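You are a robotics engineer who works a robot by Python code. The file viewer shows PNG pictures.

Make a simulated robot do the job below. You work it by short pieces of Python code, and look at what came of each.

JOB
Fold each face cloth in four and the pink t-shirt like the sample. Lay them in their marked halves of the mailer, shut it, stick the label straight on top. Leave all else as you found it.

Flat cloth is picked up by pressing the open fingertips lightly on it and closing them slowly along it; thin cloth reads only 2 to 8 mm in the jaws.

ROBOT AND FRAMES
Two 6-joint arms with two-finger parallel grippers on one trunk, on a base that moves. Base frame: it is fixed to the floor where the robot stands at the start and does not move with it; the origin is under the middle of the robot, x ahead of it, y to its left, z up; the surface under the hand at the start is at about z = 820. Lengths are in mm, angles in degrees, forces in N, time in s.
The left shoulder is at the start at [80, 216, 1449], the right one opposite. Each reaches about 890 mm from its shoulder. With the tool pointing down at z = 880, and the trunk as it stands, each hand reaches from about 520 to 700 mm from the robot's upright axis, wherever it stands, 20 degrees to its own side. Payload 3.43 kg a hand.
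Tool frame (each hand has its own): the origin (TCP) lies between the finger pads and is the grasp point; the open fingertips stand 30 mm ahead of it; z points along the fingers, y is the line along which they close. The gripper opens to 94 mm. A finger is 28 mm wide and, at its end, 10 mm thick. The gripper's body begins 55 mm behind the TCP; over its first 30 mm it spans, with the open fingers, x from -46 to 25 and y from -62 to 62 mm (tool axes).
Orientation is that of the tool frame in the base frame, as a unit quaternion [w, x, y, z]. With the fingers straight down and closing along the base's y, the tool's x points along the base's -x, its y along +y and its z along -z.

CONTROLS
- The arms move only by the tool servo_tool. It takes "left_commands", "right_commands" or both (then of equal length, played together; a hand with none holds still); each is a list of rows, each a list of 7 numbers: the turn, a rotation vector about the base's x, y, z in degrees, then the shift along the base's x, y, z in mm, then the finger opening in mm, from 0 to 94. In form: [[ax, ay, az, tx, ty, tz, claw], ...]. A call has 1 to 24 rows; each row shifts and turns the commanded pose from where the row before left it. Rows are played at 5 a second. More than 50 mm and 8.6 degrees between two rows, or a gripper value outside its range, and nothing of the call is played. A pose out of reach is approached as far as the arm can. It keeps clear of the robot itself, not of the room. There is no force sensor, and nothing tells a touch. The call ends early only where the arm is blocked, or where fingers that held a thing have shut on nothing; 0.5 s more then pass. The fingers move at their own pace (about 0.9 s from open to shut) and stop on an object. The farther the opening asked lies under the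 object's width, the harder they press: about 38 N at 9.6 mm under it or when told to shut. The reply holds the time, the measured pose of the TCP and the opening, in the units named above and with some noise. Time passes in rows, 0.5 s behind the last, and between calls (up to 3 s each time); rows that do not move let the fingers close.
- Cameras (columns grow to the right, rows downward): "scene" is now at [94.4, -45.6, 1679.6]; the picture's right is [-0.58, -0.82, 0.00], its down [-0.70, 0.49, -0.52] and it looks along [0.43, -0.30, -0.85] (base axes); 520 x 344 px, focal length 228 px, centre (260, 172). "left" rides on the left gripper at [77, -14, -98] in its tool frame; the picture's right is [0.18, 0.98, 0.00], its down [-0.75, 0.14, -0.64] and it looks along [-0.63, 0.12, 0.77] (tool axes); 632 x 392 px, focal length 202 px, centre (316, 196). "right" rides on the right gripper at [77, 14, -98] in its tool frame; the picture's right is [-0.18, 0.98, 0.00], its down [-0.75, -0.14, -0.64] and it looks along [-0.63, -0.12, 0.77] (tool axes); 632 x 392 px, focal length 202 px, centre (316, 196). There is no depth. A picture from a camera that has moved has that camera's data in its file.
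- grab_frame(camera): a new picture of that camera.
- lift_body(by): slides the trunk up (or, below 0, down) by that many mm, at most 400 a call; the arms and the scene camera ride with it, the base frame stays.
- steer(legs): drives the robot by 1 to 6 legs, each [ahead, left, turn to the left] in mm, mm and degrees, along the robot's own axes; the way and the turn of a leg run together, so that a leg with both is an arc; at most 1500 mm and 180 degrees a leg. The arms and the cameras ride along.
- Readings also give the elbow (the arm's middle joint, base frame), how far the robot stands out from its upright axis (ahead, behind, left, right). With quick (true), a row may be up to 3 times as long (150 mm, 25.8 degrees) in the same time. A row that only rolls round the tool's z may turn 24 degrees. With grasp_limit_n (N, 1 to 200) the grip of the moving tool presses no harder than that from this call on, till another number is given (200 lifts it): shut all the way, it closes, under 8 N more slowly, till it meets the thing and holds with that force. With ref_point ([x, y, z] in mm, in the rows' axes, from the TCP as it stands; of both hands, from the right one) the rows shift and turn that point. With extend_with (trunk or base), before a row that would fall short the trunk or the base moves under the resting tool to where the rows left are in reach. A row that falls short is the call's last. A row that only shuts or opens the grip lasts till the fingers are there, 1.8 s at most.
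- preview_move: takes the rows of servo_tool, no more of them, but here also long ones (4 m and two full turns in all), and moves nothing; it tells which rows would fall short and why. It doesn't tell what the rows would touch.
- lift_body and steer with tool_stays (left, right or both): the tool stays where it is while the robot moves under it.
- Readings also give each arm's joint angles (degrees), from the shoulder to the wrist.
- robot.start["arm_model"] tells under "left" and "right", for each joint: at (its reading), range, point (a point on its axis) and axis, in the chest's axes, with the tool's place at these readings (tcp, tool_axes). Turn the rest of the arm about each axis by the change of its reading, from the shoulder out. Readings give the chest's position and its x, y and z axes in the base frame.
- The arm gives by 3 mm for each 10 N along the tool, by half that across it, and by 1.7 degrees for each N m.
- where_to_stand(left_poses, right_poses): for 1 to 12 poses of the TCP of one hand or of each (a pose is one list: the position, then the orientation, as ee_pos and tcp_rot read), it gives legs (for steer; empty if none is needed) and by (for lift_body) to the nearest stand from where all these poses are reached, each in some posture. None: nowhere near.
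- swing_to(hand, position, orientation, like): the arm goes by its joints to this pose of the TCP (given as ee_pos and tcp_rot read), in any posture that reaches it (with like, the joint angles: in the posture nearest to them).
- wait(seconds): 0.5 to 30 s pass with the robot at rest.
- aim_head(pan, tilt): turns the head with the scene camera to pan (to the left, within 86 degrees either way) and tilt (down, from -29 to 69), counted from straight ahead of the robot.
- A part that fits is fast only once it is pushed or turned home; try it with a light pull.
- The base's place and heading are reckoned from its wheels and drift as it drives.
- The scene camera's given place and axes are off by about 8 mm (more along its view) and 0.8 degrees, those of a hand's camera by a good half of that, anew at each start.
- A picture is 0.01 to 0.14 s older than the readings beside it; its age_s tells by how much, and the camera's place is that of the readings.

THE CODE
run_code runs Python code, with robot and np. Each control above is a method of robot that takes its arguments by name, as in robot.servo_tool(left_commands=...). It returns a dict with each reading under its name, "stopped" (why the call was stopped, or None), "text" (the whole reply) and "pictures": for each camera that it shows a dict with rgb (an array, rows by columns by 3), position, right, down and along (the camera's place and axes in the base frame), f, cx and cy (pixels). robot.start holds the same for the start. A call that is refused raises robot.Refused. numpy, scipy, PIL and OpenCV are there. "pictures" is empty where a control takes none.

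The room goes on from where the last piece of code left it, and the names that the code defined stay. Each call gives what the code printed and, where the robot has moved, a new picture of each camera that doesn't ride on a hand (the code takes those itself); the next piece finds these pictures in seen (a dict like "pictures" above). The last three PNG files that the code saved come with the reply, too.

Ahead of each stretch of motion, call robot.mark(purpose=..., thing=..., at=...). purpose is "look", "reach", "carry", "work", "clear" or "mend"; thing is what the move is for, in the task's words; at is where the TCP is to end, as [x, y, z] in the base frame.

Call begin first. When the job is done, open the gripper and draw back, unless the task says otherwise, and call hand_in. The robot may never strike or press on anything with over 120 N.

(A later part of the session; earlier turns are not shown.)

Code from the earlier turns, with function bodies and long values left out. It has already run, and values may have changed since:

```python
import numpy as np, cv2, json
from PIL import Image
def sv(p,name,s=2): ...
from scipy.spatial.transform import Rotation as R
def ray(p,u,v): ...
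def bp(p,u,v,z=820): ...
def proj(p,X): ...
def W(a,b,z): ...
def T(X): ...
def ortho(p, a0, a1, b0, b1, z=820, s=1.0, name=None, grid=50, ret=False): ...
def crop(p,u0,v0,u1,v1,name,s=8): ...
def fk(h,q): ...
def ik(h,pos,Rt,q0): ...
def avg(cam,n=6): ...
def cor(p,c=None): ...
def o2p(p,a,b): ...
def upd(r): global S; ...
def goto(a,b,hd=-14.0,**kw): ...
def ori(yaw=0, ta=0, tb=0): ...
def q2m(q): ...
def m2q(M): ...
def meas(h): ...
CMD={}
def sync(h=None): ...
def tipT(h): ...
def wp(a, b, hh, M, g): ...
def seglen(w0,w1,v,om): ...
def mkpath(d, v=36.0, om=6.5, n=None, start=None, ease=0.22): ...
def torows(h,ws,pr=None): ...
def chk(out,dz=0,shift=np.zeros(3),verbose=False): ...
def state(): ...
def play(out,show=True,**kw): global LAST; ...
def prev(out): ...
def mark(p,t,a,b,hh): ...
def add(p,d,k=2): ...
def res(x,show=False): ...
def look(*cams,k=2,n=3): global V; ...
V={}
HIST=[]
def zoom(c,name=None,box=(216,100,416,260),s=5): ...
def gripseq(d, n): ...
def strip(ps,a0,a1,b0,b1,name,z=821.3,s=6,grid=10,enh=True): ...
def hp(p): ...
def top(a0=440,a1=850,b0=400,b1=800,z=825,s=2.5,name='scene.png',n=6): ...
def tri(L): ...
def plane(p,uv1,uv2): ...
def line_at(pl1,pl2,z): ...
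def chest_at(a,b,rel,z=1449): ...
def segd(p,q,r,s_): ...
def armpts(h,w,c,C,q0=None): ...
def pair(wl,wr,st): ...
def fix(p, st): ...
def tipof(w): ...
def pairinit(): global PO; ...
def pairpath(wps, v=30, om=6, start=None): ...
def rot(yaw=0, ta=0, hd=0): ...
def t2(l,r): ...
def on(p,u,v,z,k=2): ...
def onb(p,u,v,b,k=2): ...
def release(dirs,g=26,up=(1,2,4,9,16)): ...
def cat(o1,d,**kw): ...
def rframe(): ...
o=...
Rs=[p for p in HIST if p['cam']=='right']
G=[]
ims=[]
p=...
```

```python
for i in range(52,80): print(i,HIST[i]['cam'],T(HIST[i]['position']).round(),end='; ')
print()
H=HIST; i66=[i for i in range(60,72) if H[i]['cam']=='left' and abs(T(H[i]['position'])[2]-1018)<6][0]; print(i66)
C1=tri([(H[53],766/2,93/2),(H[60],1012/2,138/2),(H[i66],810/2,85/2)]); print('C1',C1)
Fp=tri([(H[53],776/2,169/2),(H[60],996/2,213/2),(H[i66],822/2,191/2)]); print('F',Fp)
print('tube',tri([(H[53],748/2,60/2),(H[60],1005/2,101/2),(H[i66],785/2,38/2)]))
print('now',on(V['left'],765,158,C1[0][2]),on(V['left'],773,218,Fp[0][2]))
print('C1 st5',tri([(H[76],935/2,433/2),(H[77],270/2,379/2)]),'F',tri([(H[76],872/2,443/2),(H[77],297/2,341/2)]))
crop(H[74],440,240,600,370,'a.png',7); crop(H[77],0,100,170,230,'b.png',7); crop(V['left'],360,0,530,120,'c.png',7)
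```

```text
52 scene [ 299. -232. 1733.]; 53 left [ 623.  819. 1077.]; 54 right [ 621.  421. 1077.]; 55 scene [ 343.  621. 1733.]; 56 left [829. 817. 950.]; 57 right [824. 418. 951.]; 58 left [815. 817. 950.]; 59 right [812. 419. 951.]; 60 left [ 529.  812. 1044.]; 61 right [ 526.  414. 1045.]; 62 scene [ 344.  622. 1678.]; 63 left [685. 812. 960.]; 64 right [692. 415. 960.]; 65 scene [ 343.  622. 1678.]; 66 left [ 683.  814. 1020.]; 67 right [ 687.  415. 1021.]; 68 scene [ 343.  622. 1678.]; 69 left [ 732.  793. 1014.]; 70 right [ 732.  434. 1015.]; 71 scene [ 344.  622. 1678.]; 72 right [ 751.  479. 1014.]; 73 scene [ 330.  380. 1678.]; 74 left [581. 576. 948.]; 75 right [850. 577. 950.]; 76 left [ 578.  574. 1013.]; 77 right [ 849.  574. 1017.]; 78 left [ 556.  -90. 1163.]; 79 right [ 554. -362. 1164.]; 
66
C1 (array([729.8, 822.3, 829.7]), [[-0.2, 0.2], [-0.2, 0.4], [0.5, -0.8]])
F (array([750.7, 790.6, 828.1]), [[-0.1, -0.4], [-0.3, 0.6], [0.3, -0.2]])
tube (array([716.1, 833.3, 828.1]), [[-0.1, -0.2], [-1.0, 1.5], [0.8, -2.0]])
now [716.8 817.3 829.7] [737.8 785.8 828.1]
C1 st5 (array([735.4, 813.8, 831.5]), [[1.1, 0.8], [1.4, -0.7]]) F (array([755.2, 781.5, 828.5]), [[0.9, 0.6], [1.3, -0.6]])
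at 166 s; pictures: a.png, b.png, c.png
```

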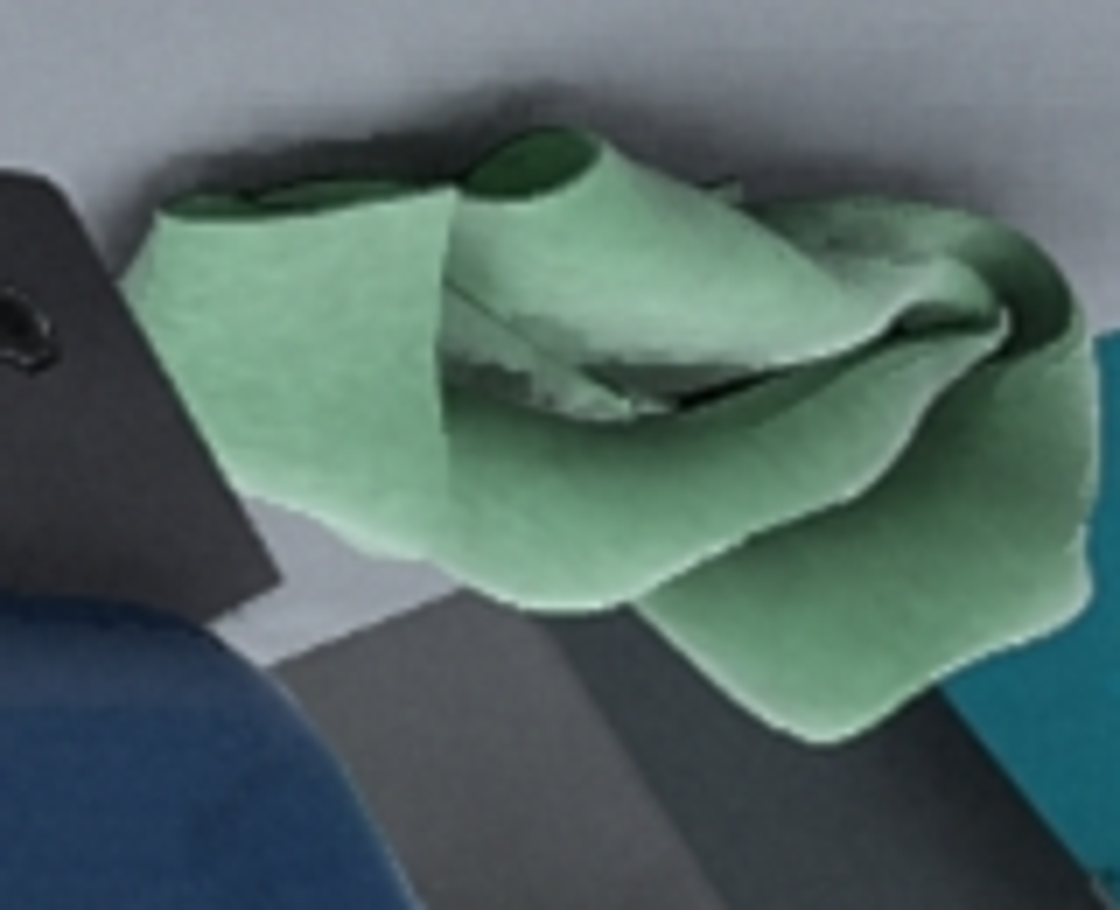

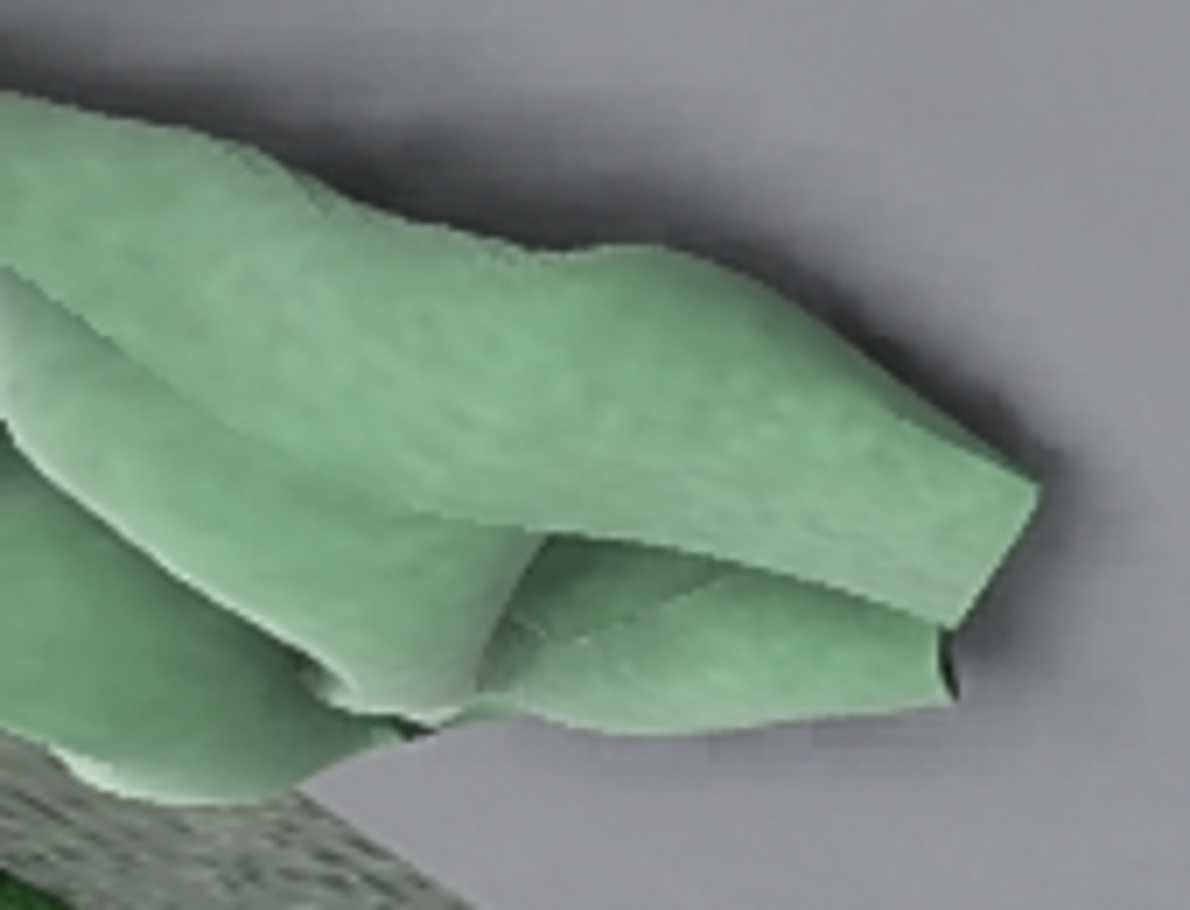

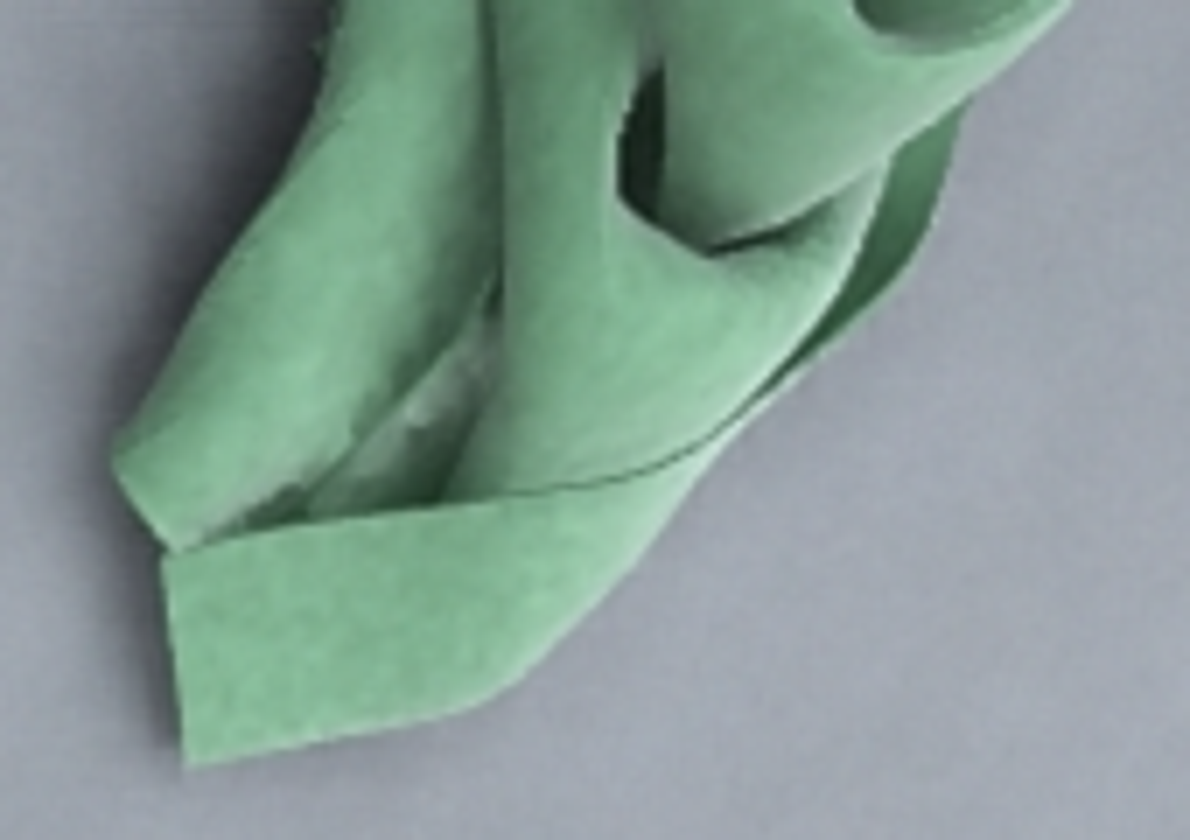

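```python
mark('reach','green face cloth, top corner',730,813,5)
o=mkpath(dict(left=[wp(700,805,80,ori(-64,4),38),wp(726,810,42,ori(-56,3,2),36)]),v=30,om=6)
if chk(o): play(o)
Lprev=V['left']; look('left')
for n,X in dict(C1=W(717,817,830),F=W(738,786,828)).items(): print(n,proj(cor(V['left']),X)*2)
```

```text
left rows 8 err 0.0 [] min [ -16.   -4.   81.   -4. -104.  -72.] max [ -7.  14. 118.  -1. -92. -49.] step [3. 3. 7. 1. 4. 4.]
left tip [726.1 811.2  41.7] gap 37.3 meas-cmd [ 0.1  1.1 -0.3] [ 0.2 -0.  -0.2] q [ -7.  14.  81.  -2. -92. -49.]
right tip [619.6 508.6 132.3] gap 44.3 meas-cmd [0.  1.1 0.1] [-0.1  0.1 -0. ] q [ -16.   -5.  119.   -3. -103.  -76.]
t 168.3 chest z 1449.1
C1 [615.06185777 281.15510462]
F [602.48935095 353.19073145]
at 168 s; pictures: scene, left.png
```

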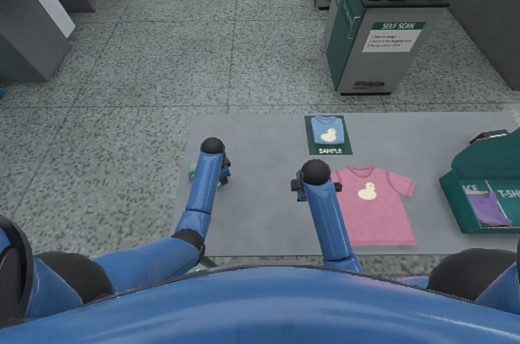

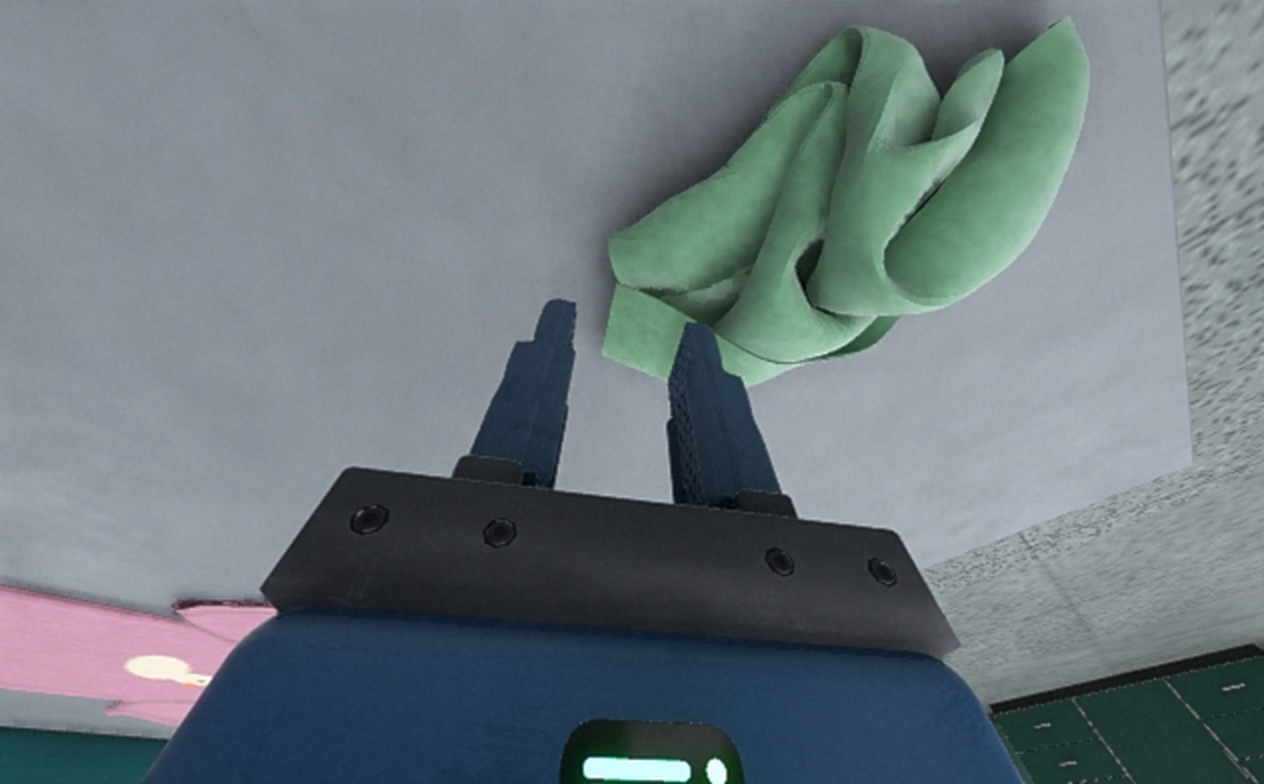

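```python
M=ori(-56,3,2)
o=mkpath(dict(left=[wp(728.5,810.5,18,M,36),wp(728.5,810.5,5,M,36)]),v=[12,7])
play(o); zoom('left','l0.png',box=(236,100,416,240),s=6)
mark('work','green face cloth, pinch top corner',738,817,5)
play(gripseq(dict(left=((8,5.4,0),0)),7)); zoom('left','l1.png',box=(236,100,416,240),s=6)
```

```text
left tip [729.  812.2   4.3] gap 37.3 meas-cmd [ 0.5  1.6 -0.7] [ 0.2 -0.  -0.3] q [ -7.  15.  72.  -2. -85. -49.]
right tip [619.6 508.7 132.3] gap 44.3 meas-cmd [0.  1.2 0.1] [-0.1  0.1 -0. ] q [ -16.   -5.  119.   -3. -103.  -76.]
t 169.6 chest z 1449.1
left tip [736.5 817.2   5.1] gap 2.2 meas-cmd [-0.   1.2  0.1] [ 0.3 -0.1 -0.2] q [ -6.  16.  71.  -2. -84. -50.]
right tip [619.5 508.6 132.3] gap 44.3 meas-cmd [-0.1  1.1  0.1] [-0.1  0.1 -0. ] q [ -16.   -5.  119.   -3. -103.  -76.]
t 171.3 chest z 1449.1
at 171 s; pictures: scene, l0.png, l1.png
```

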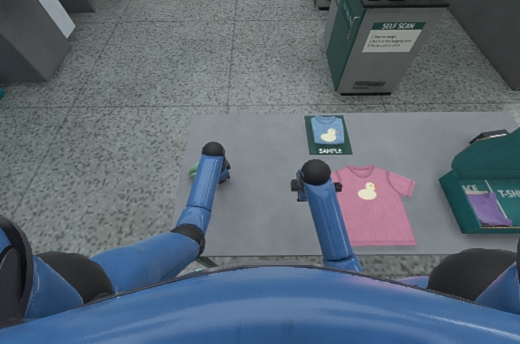

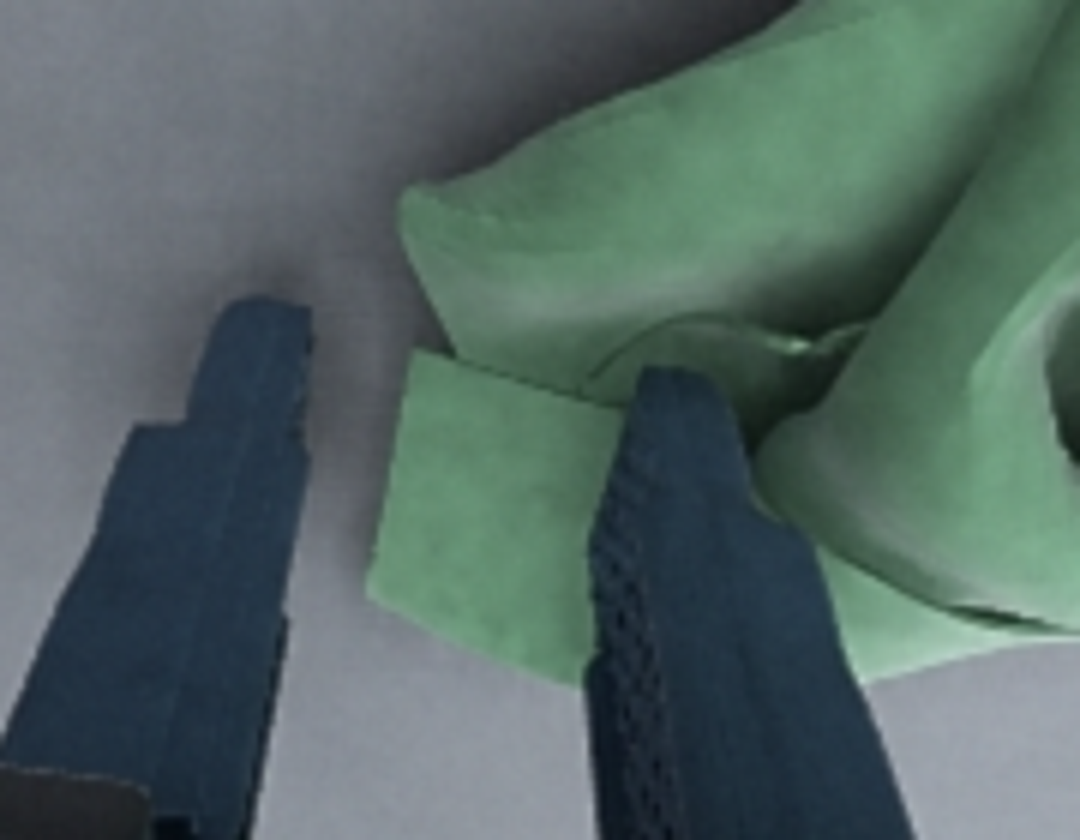

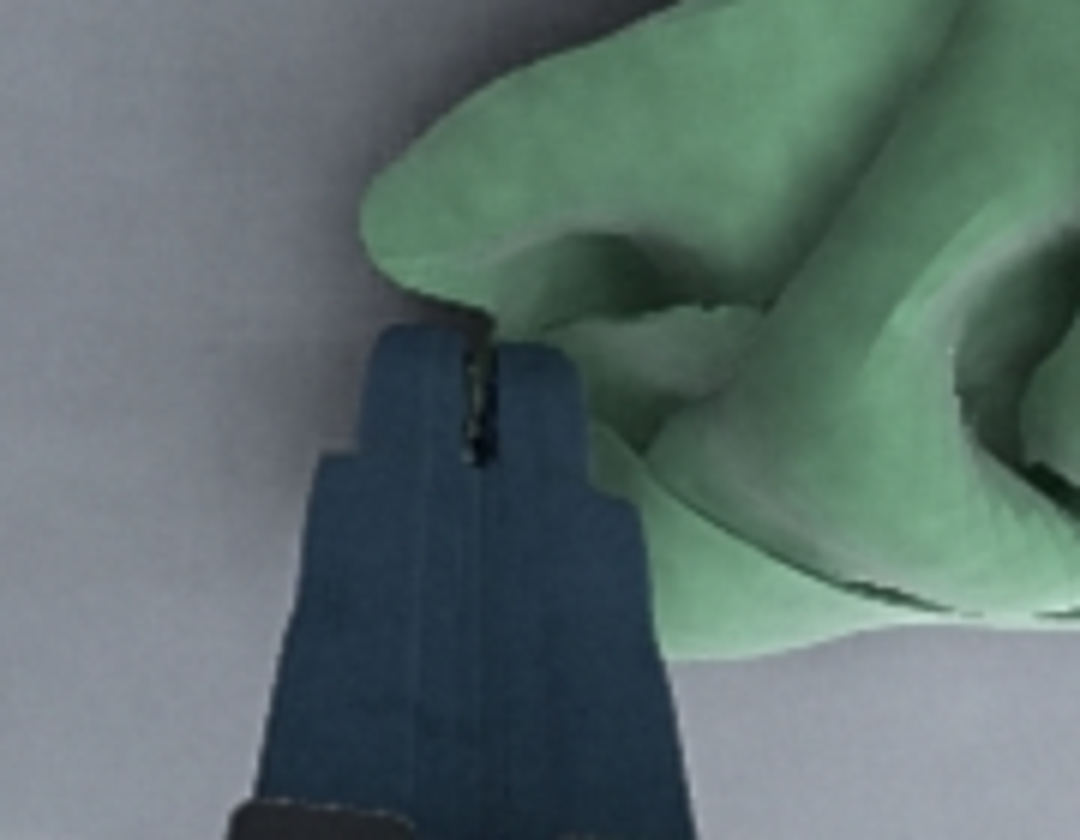

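```python
mark('work','green face cloth, lift by a corner to unfold',700,700,420)
o=mkpath(dict(left=[wp(730,805,70,ori(-58,6,2),0),wp(715,770,200,ori(-70,22),0),wp(705,730,320,ori(-85,42),0),wp(700,700,420,ori(-90,58),0)],
              right=[wp(622,500,130,ori(90,14,4),44),wp(630,485,126,ori(90,14,14),44),wp(640,470,122,ori(90,14,26),44),wp(650,460,120,ori(90,14,36),44)]),v=30,om=6)
chk(o,verbose=False); prev(o)
```

```text
left rows 17 err 0.0 [] min [ -35.    5.   74.  -29. -102.  -75.] max [ -6.  16. 143.  -2. -86. -50.] step [3. 2. 7. 3. 4. 3.]
right rows 17 err 0.0 [] min [ -14.   -7.  105.   -2. -102. -100.] max [ 17.  -2. 120.  39. -97. -77.] step [2. 1. 2. 3. 1. 2.]
every row is in reach
at 171 s; pictures: scene
```

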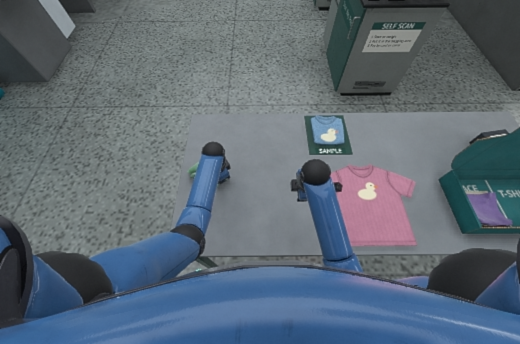

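```python
o=mkpath(dict(left=[wp(730,805,70,ori(-58,6,2),0),wp(715,770,200,ori(-70,22),0),wp(705,730,320,ori(-85,42),0),wp(700,700,420,ori(-90,58),0)],
              right=[wp(622,505,134,ori(90,12,10),44),wp(640,495,140,ori(90,10,30),44),wp(660,485,148,ori(90,6,52),44),wp(680,480,155,ori(90,0,72),44)]),v=26,om=5.5)
if chk(o): play(o)
look('left','right','scene'); crop(V['scene'],170,90,330,230,'scene.png',7)
```

```text
left rows 19 err 0.0 [] min [ -35.    5.   74.  -29. -102.  -75.] max [ -6.  16. 143.  -2. -86. -50.] step [2. 2. 6. 3. 3. 2.]
right rows 19 err 0.0 [] min [ -14.   -6.   71.   -1. -110. -102.] max [  22.   15.  120.   69. -101.  -77.] step [3. 2. 6. 5. 1. 2.]
left tip [699.7 701.1 419.9] gap 2.4 meas-cmd [-0.2  1.1  0. ] [-0.   0.1  0.1] q [-35.  10. 143. -30. -99. -75.]
right tip [679.7 480.9 155.6] gap 44.3 meas-cmd [-0.3  0.9  0.6] [-0.1 -0.2 -0.1] q [  22.   15.   71.   69. -110. -102.]
t 175.6 chest z 1449.1
at 177 s; pictures: scene, left.png, right.png, scene.png
```

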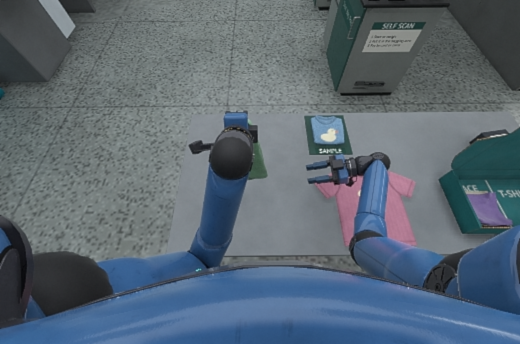

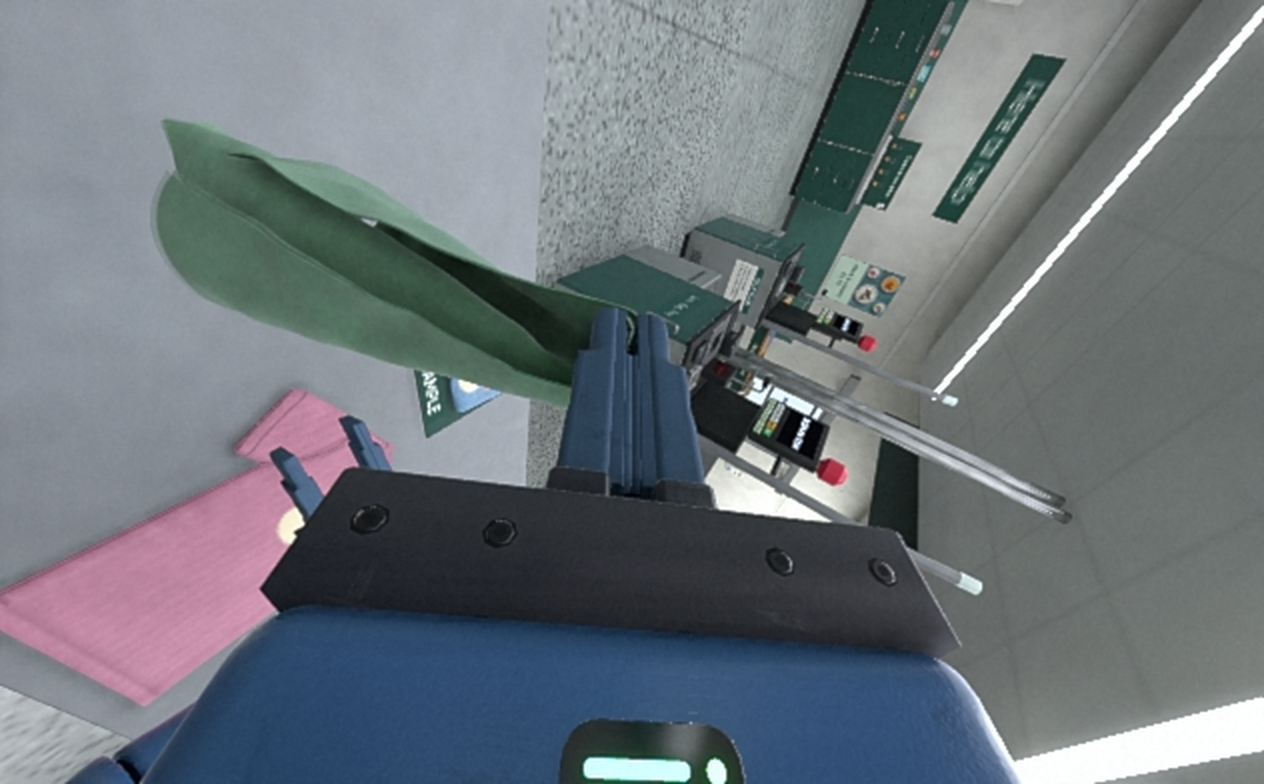

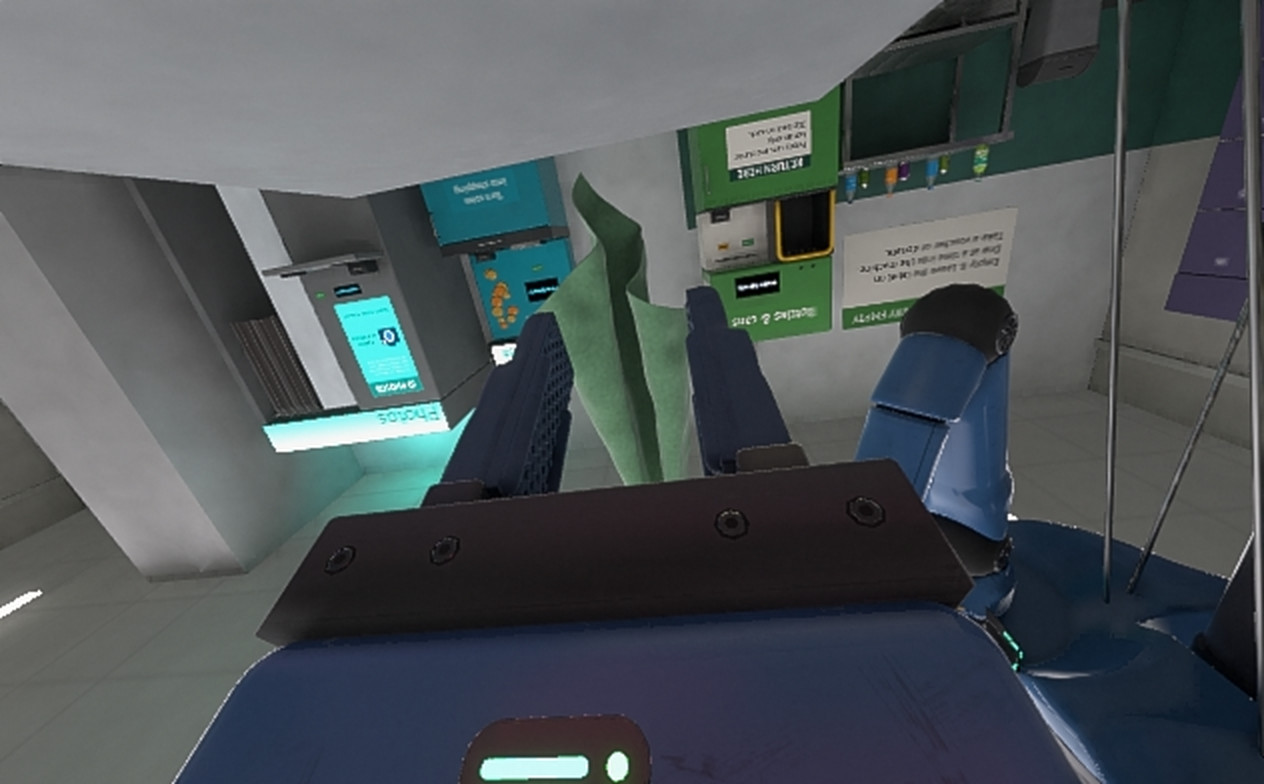

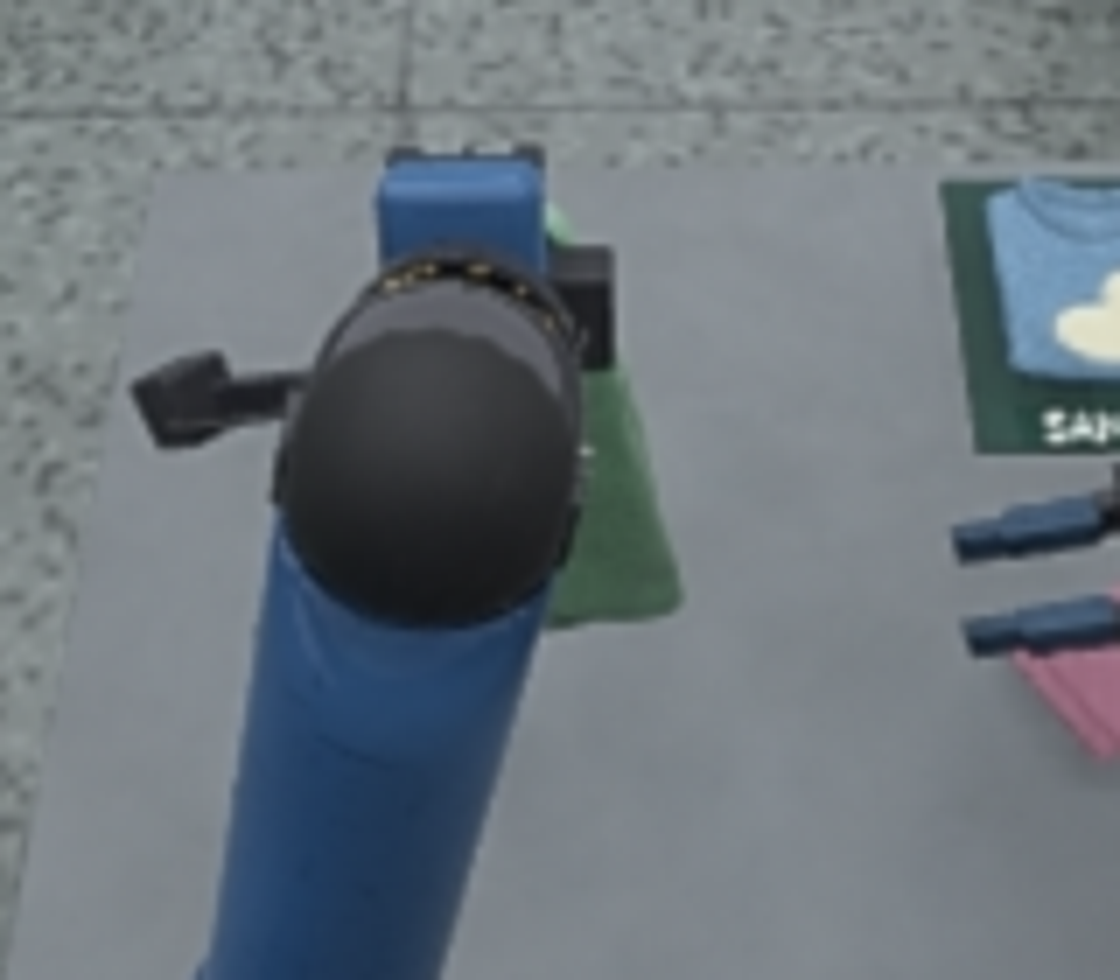

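```python
def ecrop(p,box,name,s,gain=1.8,flip=False,rot=0):
    u0,v0,u1,v1=box; im=np.clip(p['rgb'][v0:v1,u0:u1].astype(float)*gain,0,255).astype(np.uint8)
    im=cv2.resize(im,None,fx=s,fy=s,interpolation=cv2.INTER_CUBIC); Image.fromarray(im).save(name)
V['left']=avg('left',8); V['right']=avg('right',8); V['scene']=avg('scene',8)
ecrop(V['left'],(60,45,340,215),'l.png',5); ecrop(V['right'],(250,75,370,250),'r.png',6,2.0)
```

```text
at 179 s; pictures: l.png, r.png
```

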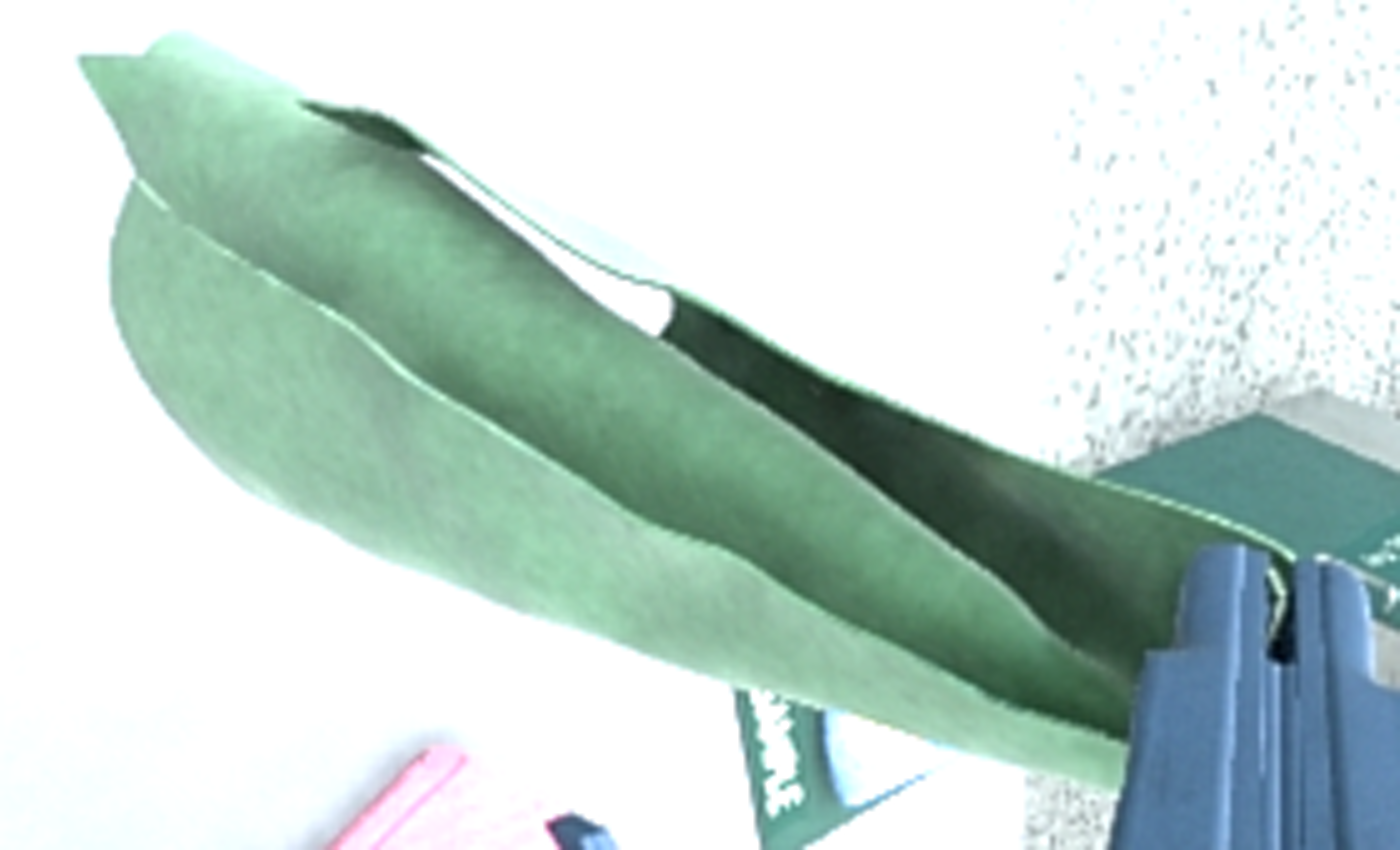

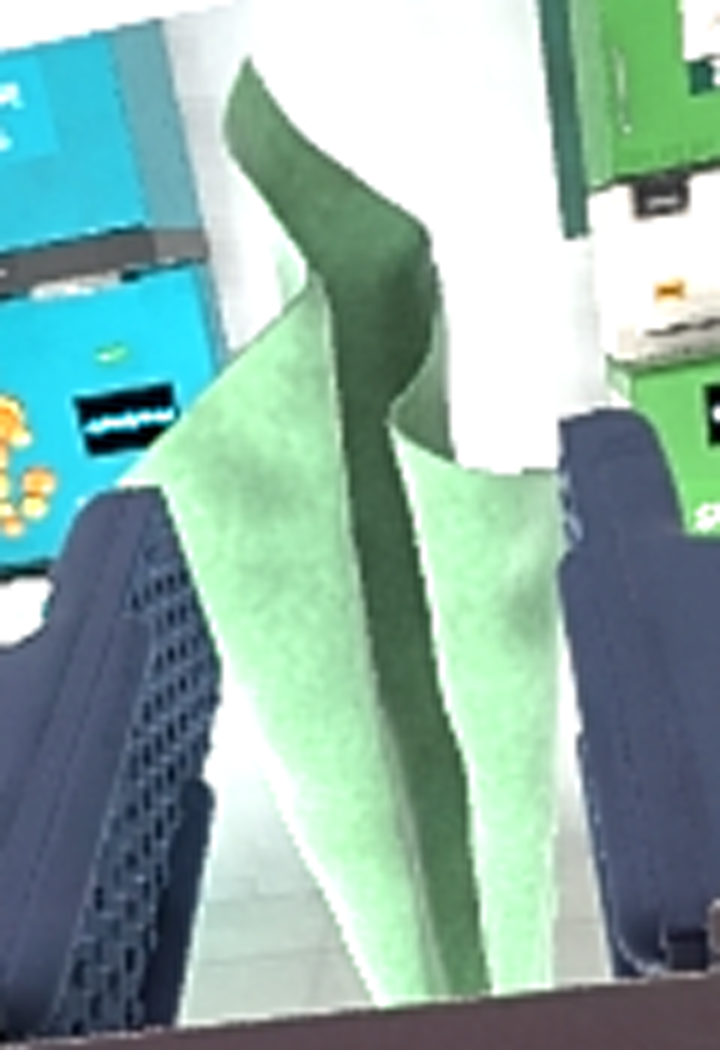

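```python
mark('work','green face cloth, turn its corners to the other hand',700,700,420)
p0,M0,g0=CMD['left']
u=np.linspace(0,1,15)[1:]; ang=180*(u-np.sin(2*np.pi*u)/(2*np.pi)*0.75)
o=dict(left=[(p0,M0@R.from_euler('z',-a_,degrees=True).as_matrix(),0) for a_ in ang])
chk(o); print(np.diff(np.r_[0,ang]).max())
play(o); upd(robot.wait(seconds=2))
V['left']=avg('left',4); V['right']=avg('right',4); V['scene']=avg('scene',4)
sv(V['left'],'l.png',2); ecrop(V['right'],(250,75,370,250),'r.png',6,1.6); crop(V['scene'],170,90,330,230,'scene.png',7)
```

```text
left rows 14 err 0.0 [] min [-35.  10. 143. -29. -99. -71.] max [-35.  10. 143. -29. -99. 105.] step [ 0.  0.  0.  0.  0. 22.]
22.179533001189625
left tip [700.1 700.9 419.7] gap 2.2 meas-cmd [ 0.1  1.  -0.3] [-0.2 -0.1 -0.2] q [-34.  10. 143. -29. -99. 105.]
right tip [680.  480.6 155.2] gap 44.3 meas-cmd [-0.1  0.6  0.3] [-0.2 -0.2 -0.1] q [  22.   15.   71.   69. -110. -102.]
t 181.9 chest z 1449.1
at 184 s; pictures: scene, l.png, r.png, scene.png
```

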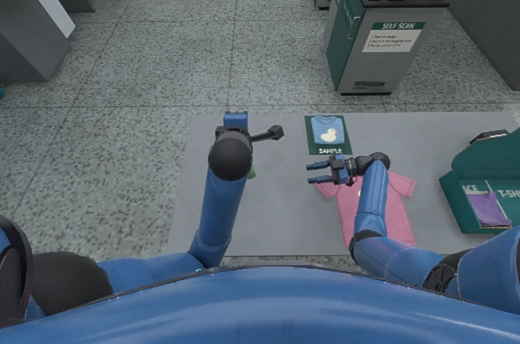

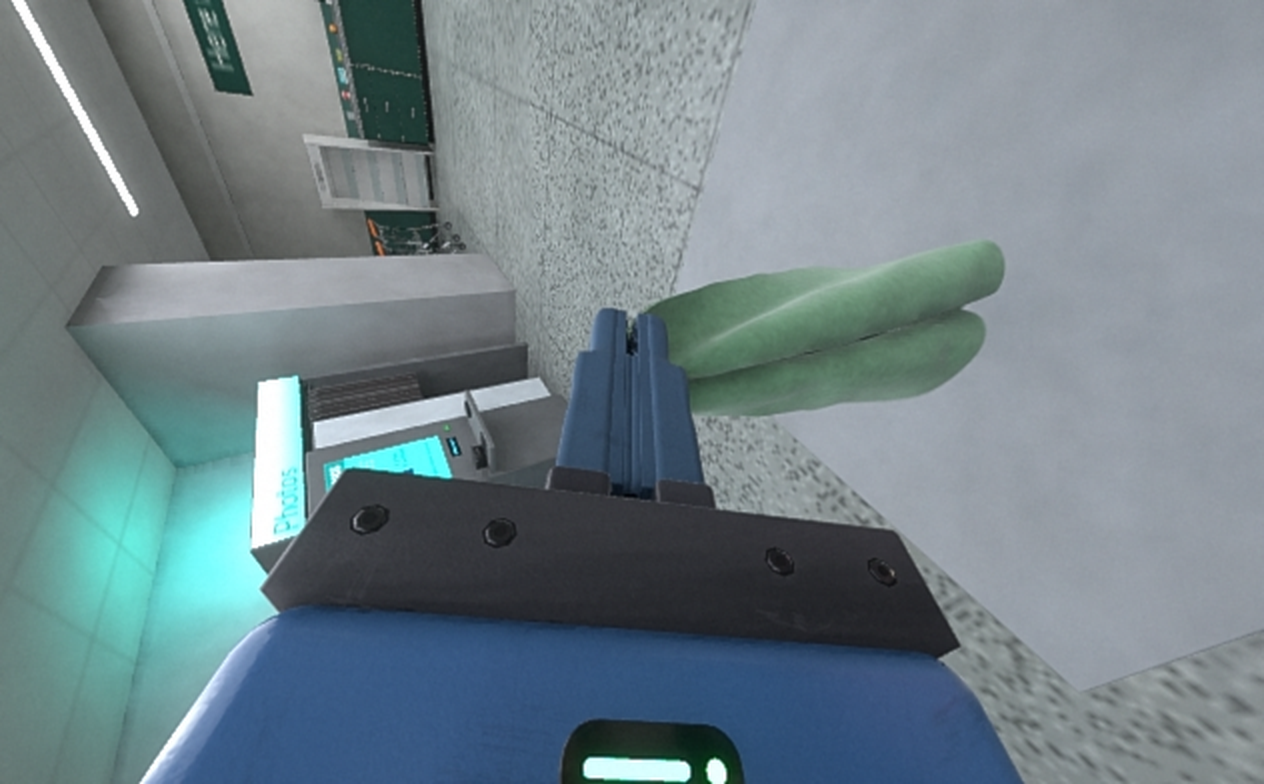

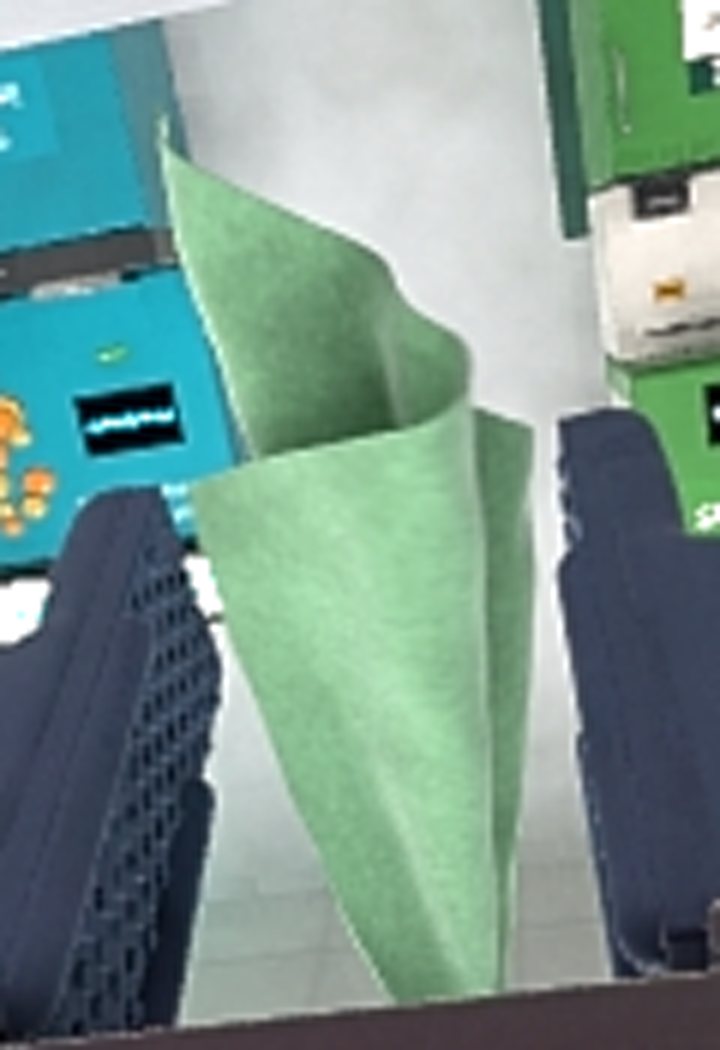

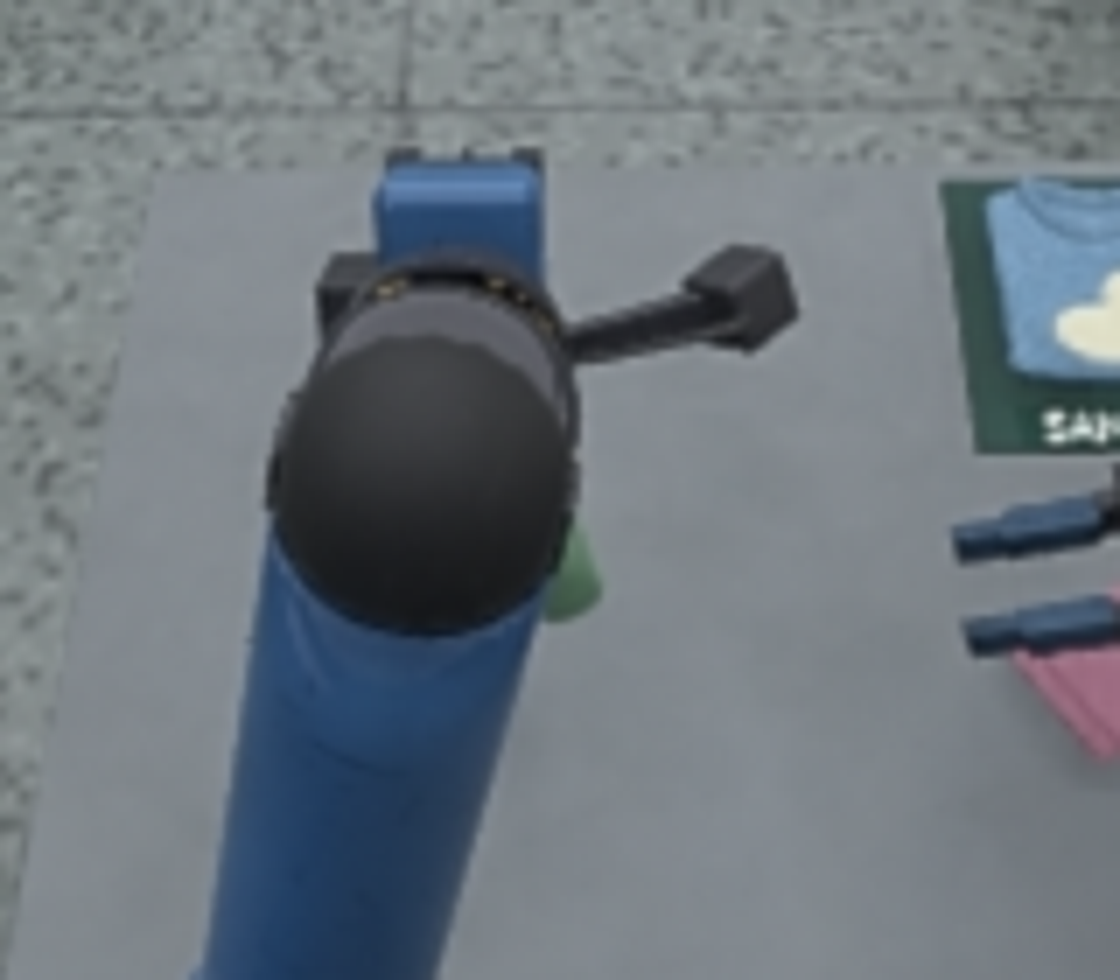

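```python
def zr(deg): return R.from_euler('z',deg,degrees=True).as_matrix()
M0=CMD['left'][1]
for rz in (-60,-75):
    o=mkpath(dict(left=[wp(700,700,420,zr(rz)@M0,0)]),om=5); chk(o)
o=mkpath(dict(left=[wp(700,700,420,zr(-65)@M0,0)]),om=4.5); prev(o)
if chk(o):
    play(o); upd(robot.wait(seconds=1.5))
V['left']=avg('left',4); V['right']=avg('right',4); V['scene']=avg('scene',4)
sv(V['left'],'l.png',2); ecrop(V['right'],(250,75,370,250),'r.png',6,1.6); crop(V['scene'],190,110,310,210,'scene.png',9)
```

```text
left rows 14 err 0.0 [] min [ -33.    7.  134.  -27. -105.   62.] max [  3.  16. 147.  51. -96. 104.] step [4. 1. 2. 7. 1. 4.]
left rows 18 err 0.0 [] min [ -33.    7.  124.  -27. -111.   53.] max [  5.  21. 147.  63. -96. 104.] step [3. 2. 3. 7. 2. 3.]
every row is in reach
left rows 17 err 0.0 [] min [ -34.    7.  131.  -27. -107.   59.] max [  4.  17. 147.  56. -96. 104.] step [3. 1. 2. 6. 1. 3.]
left tip [700.2 701.1 419.6] gap 2.2 meas-cmd [ 0.2  1.  -0.4] [-0.   0.   0.1] q [   4.   17.  131.   56. -107.   59.]
right tip [680.1 480.9 155.1] gap 44.3 meas-cmd [0.1 0.9 0.2] [-0.2 -0.2 -0.1] q [  22.   15.   71.   69. -110. -102.]
t 190.9 chest z 1449.1
at 192 s; pictures: scene, l.png, r.png, scene.png
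```

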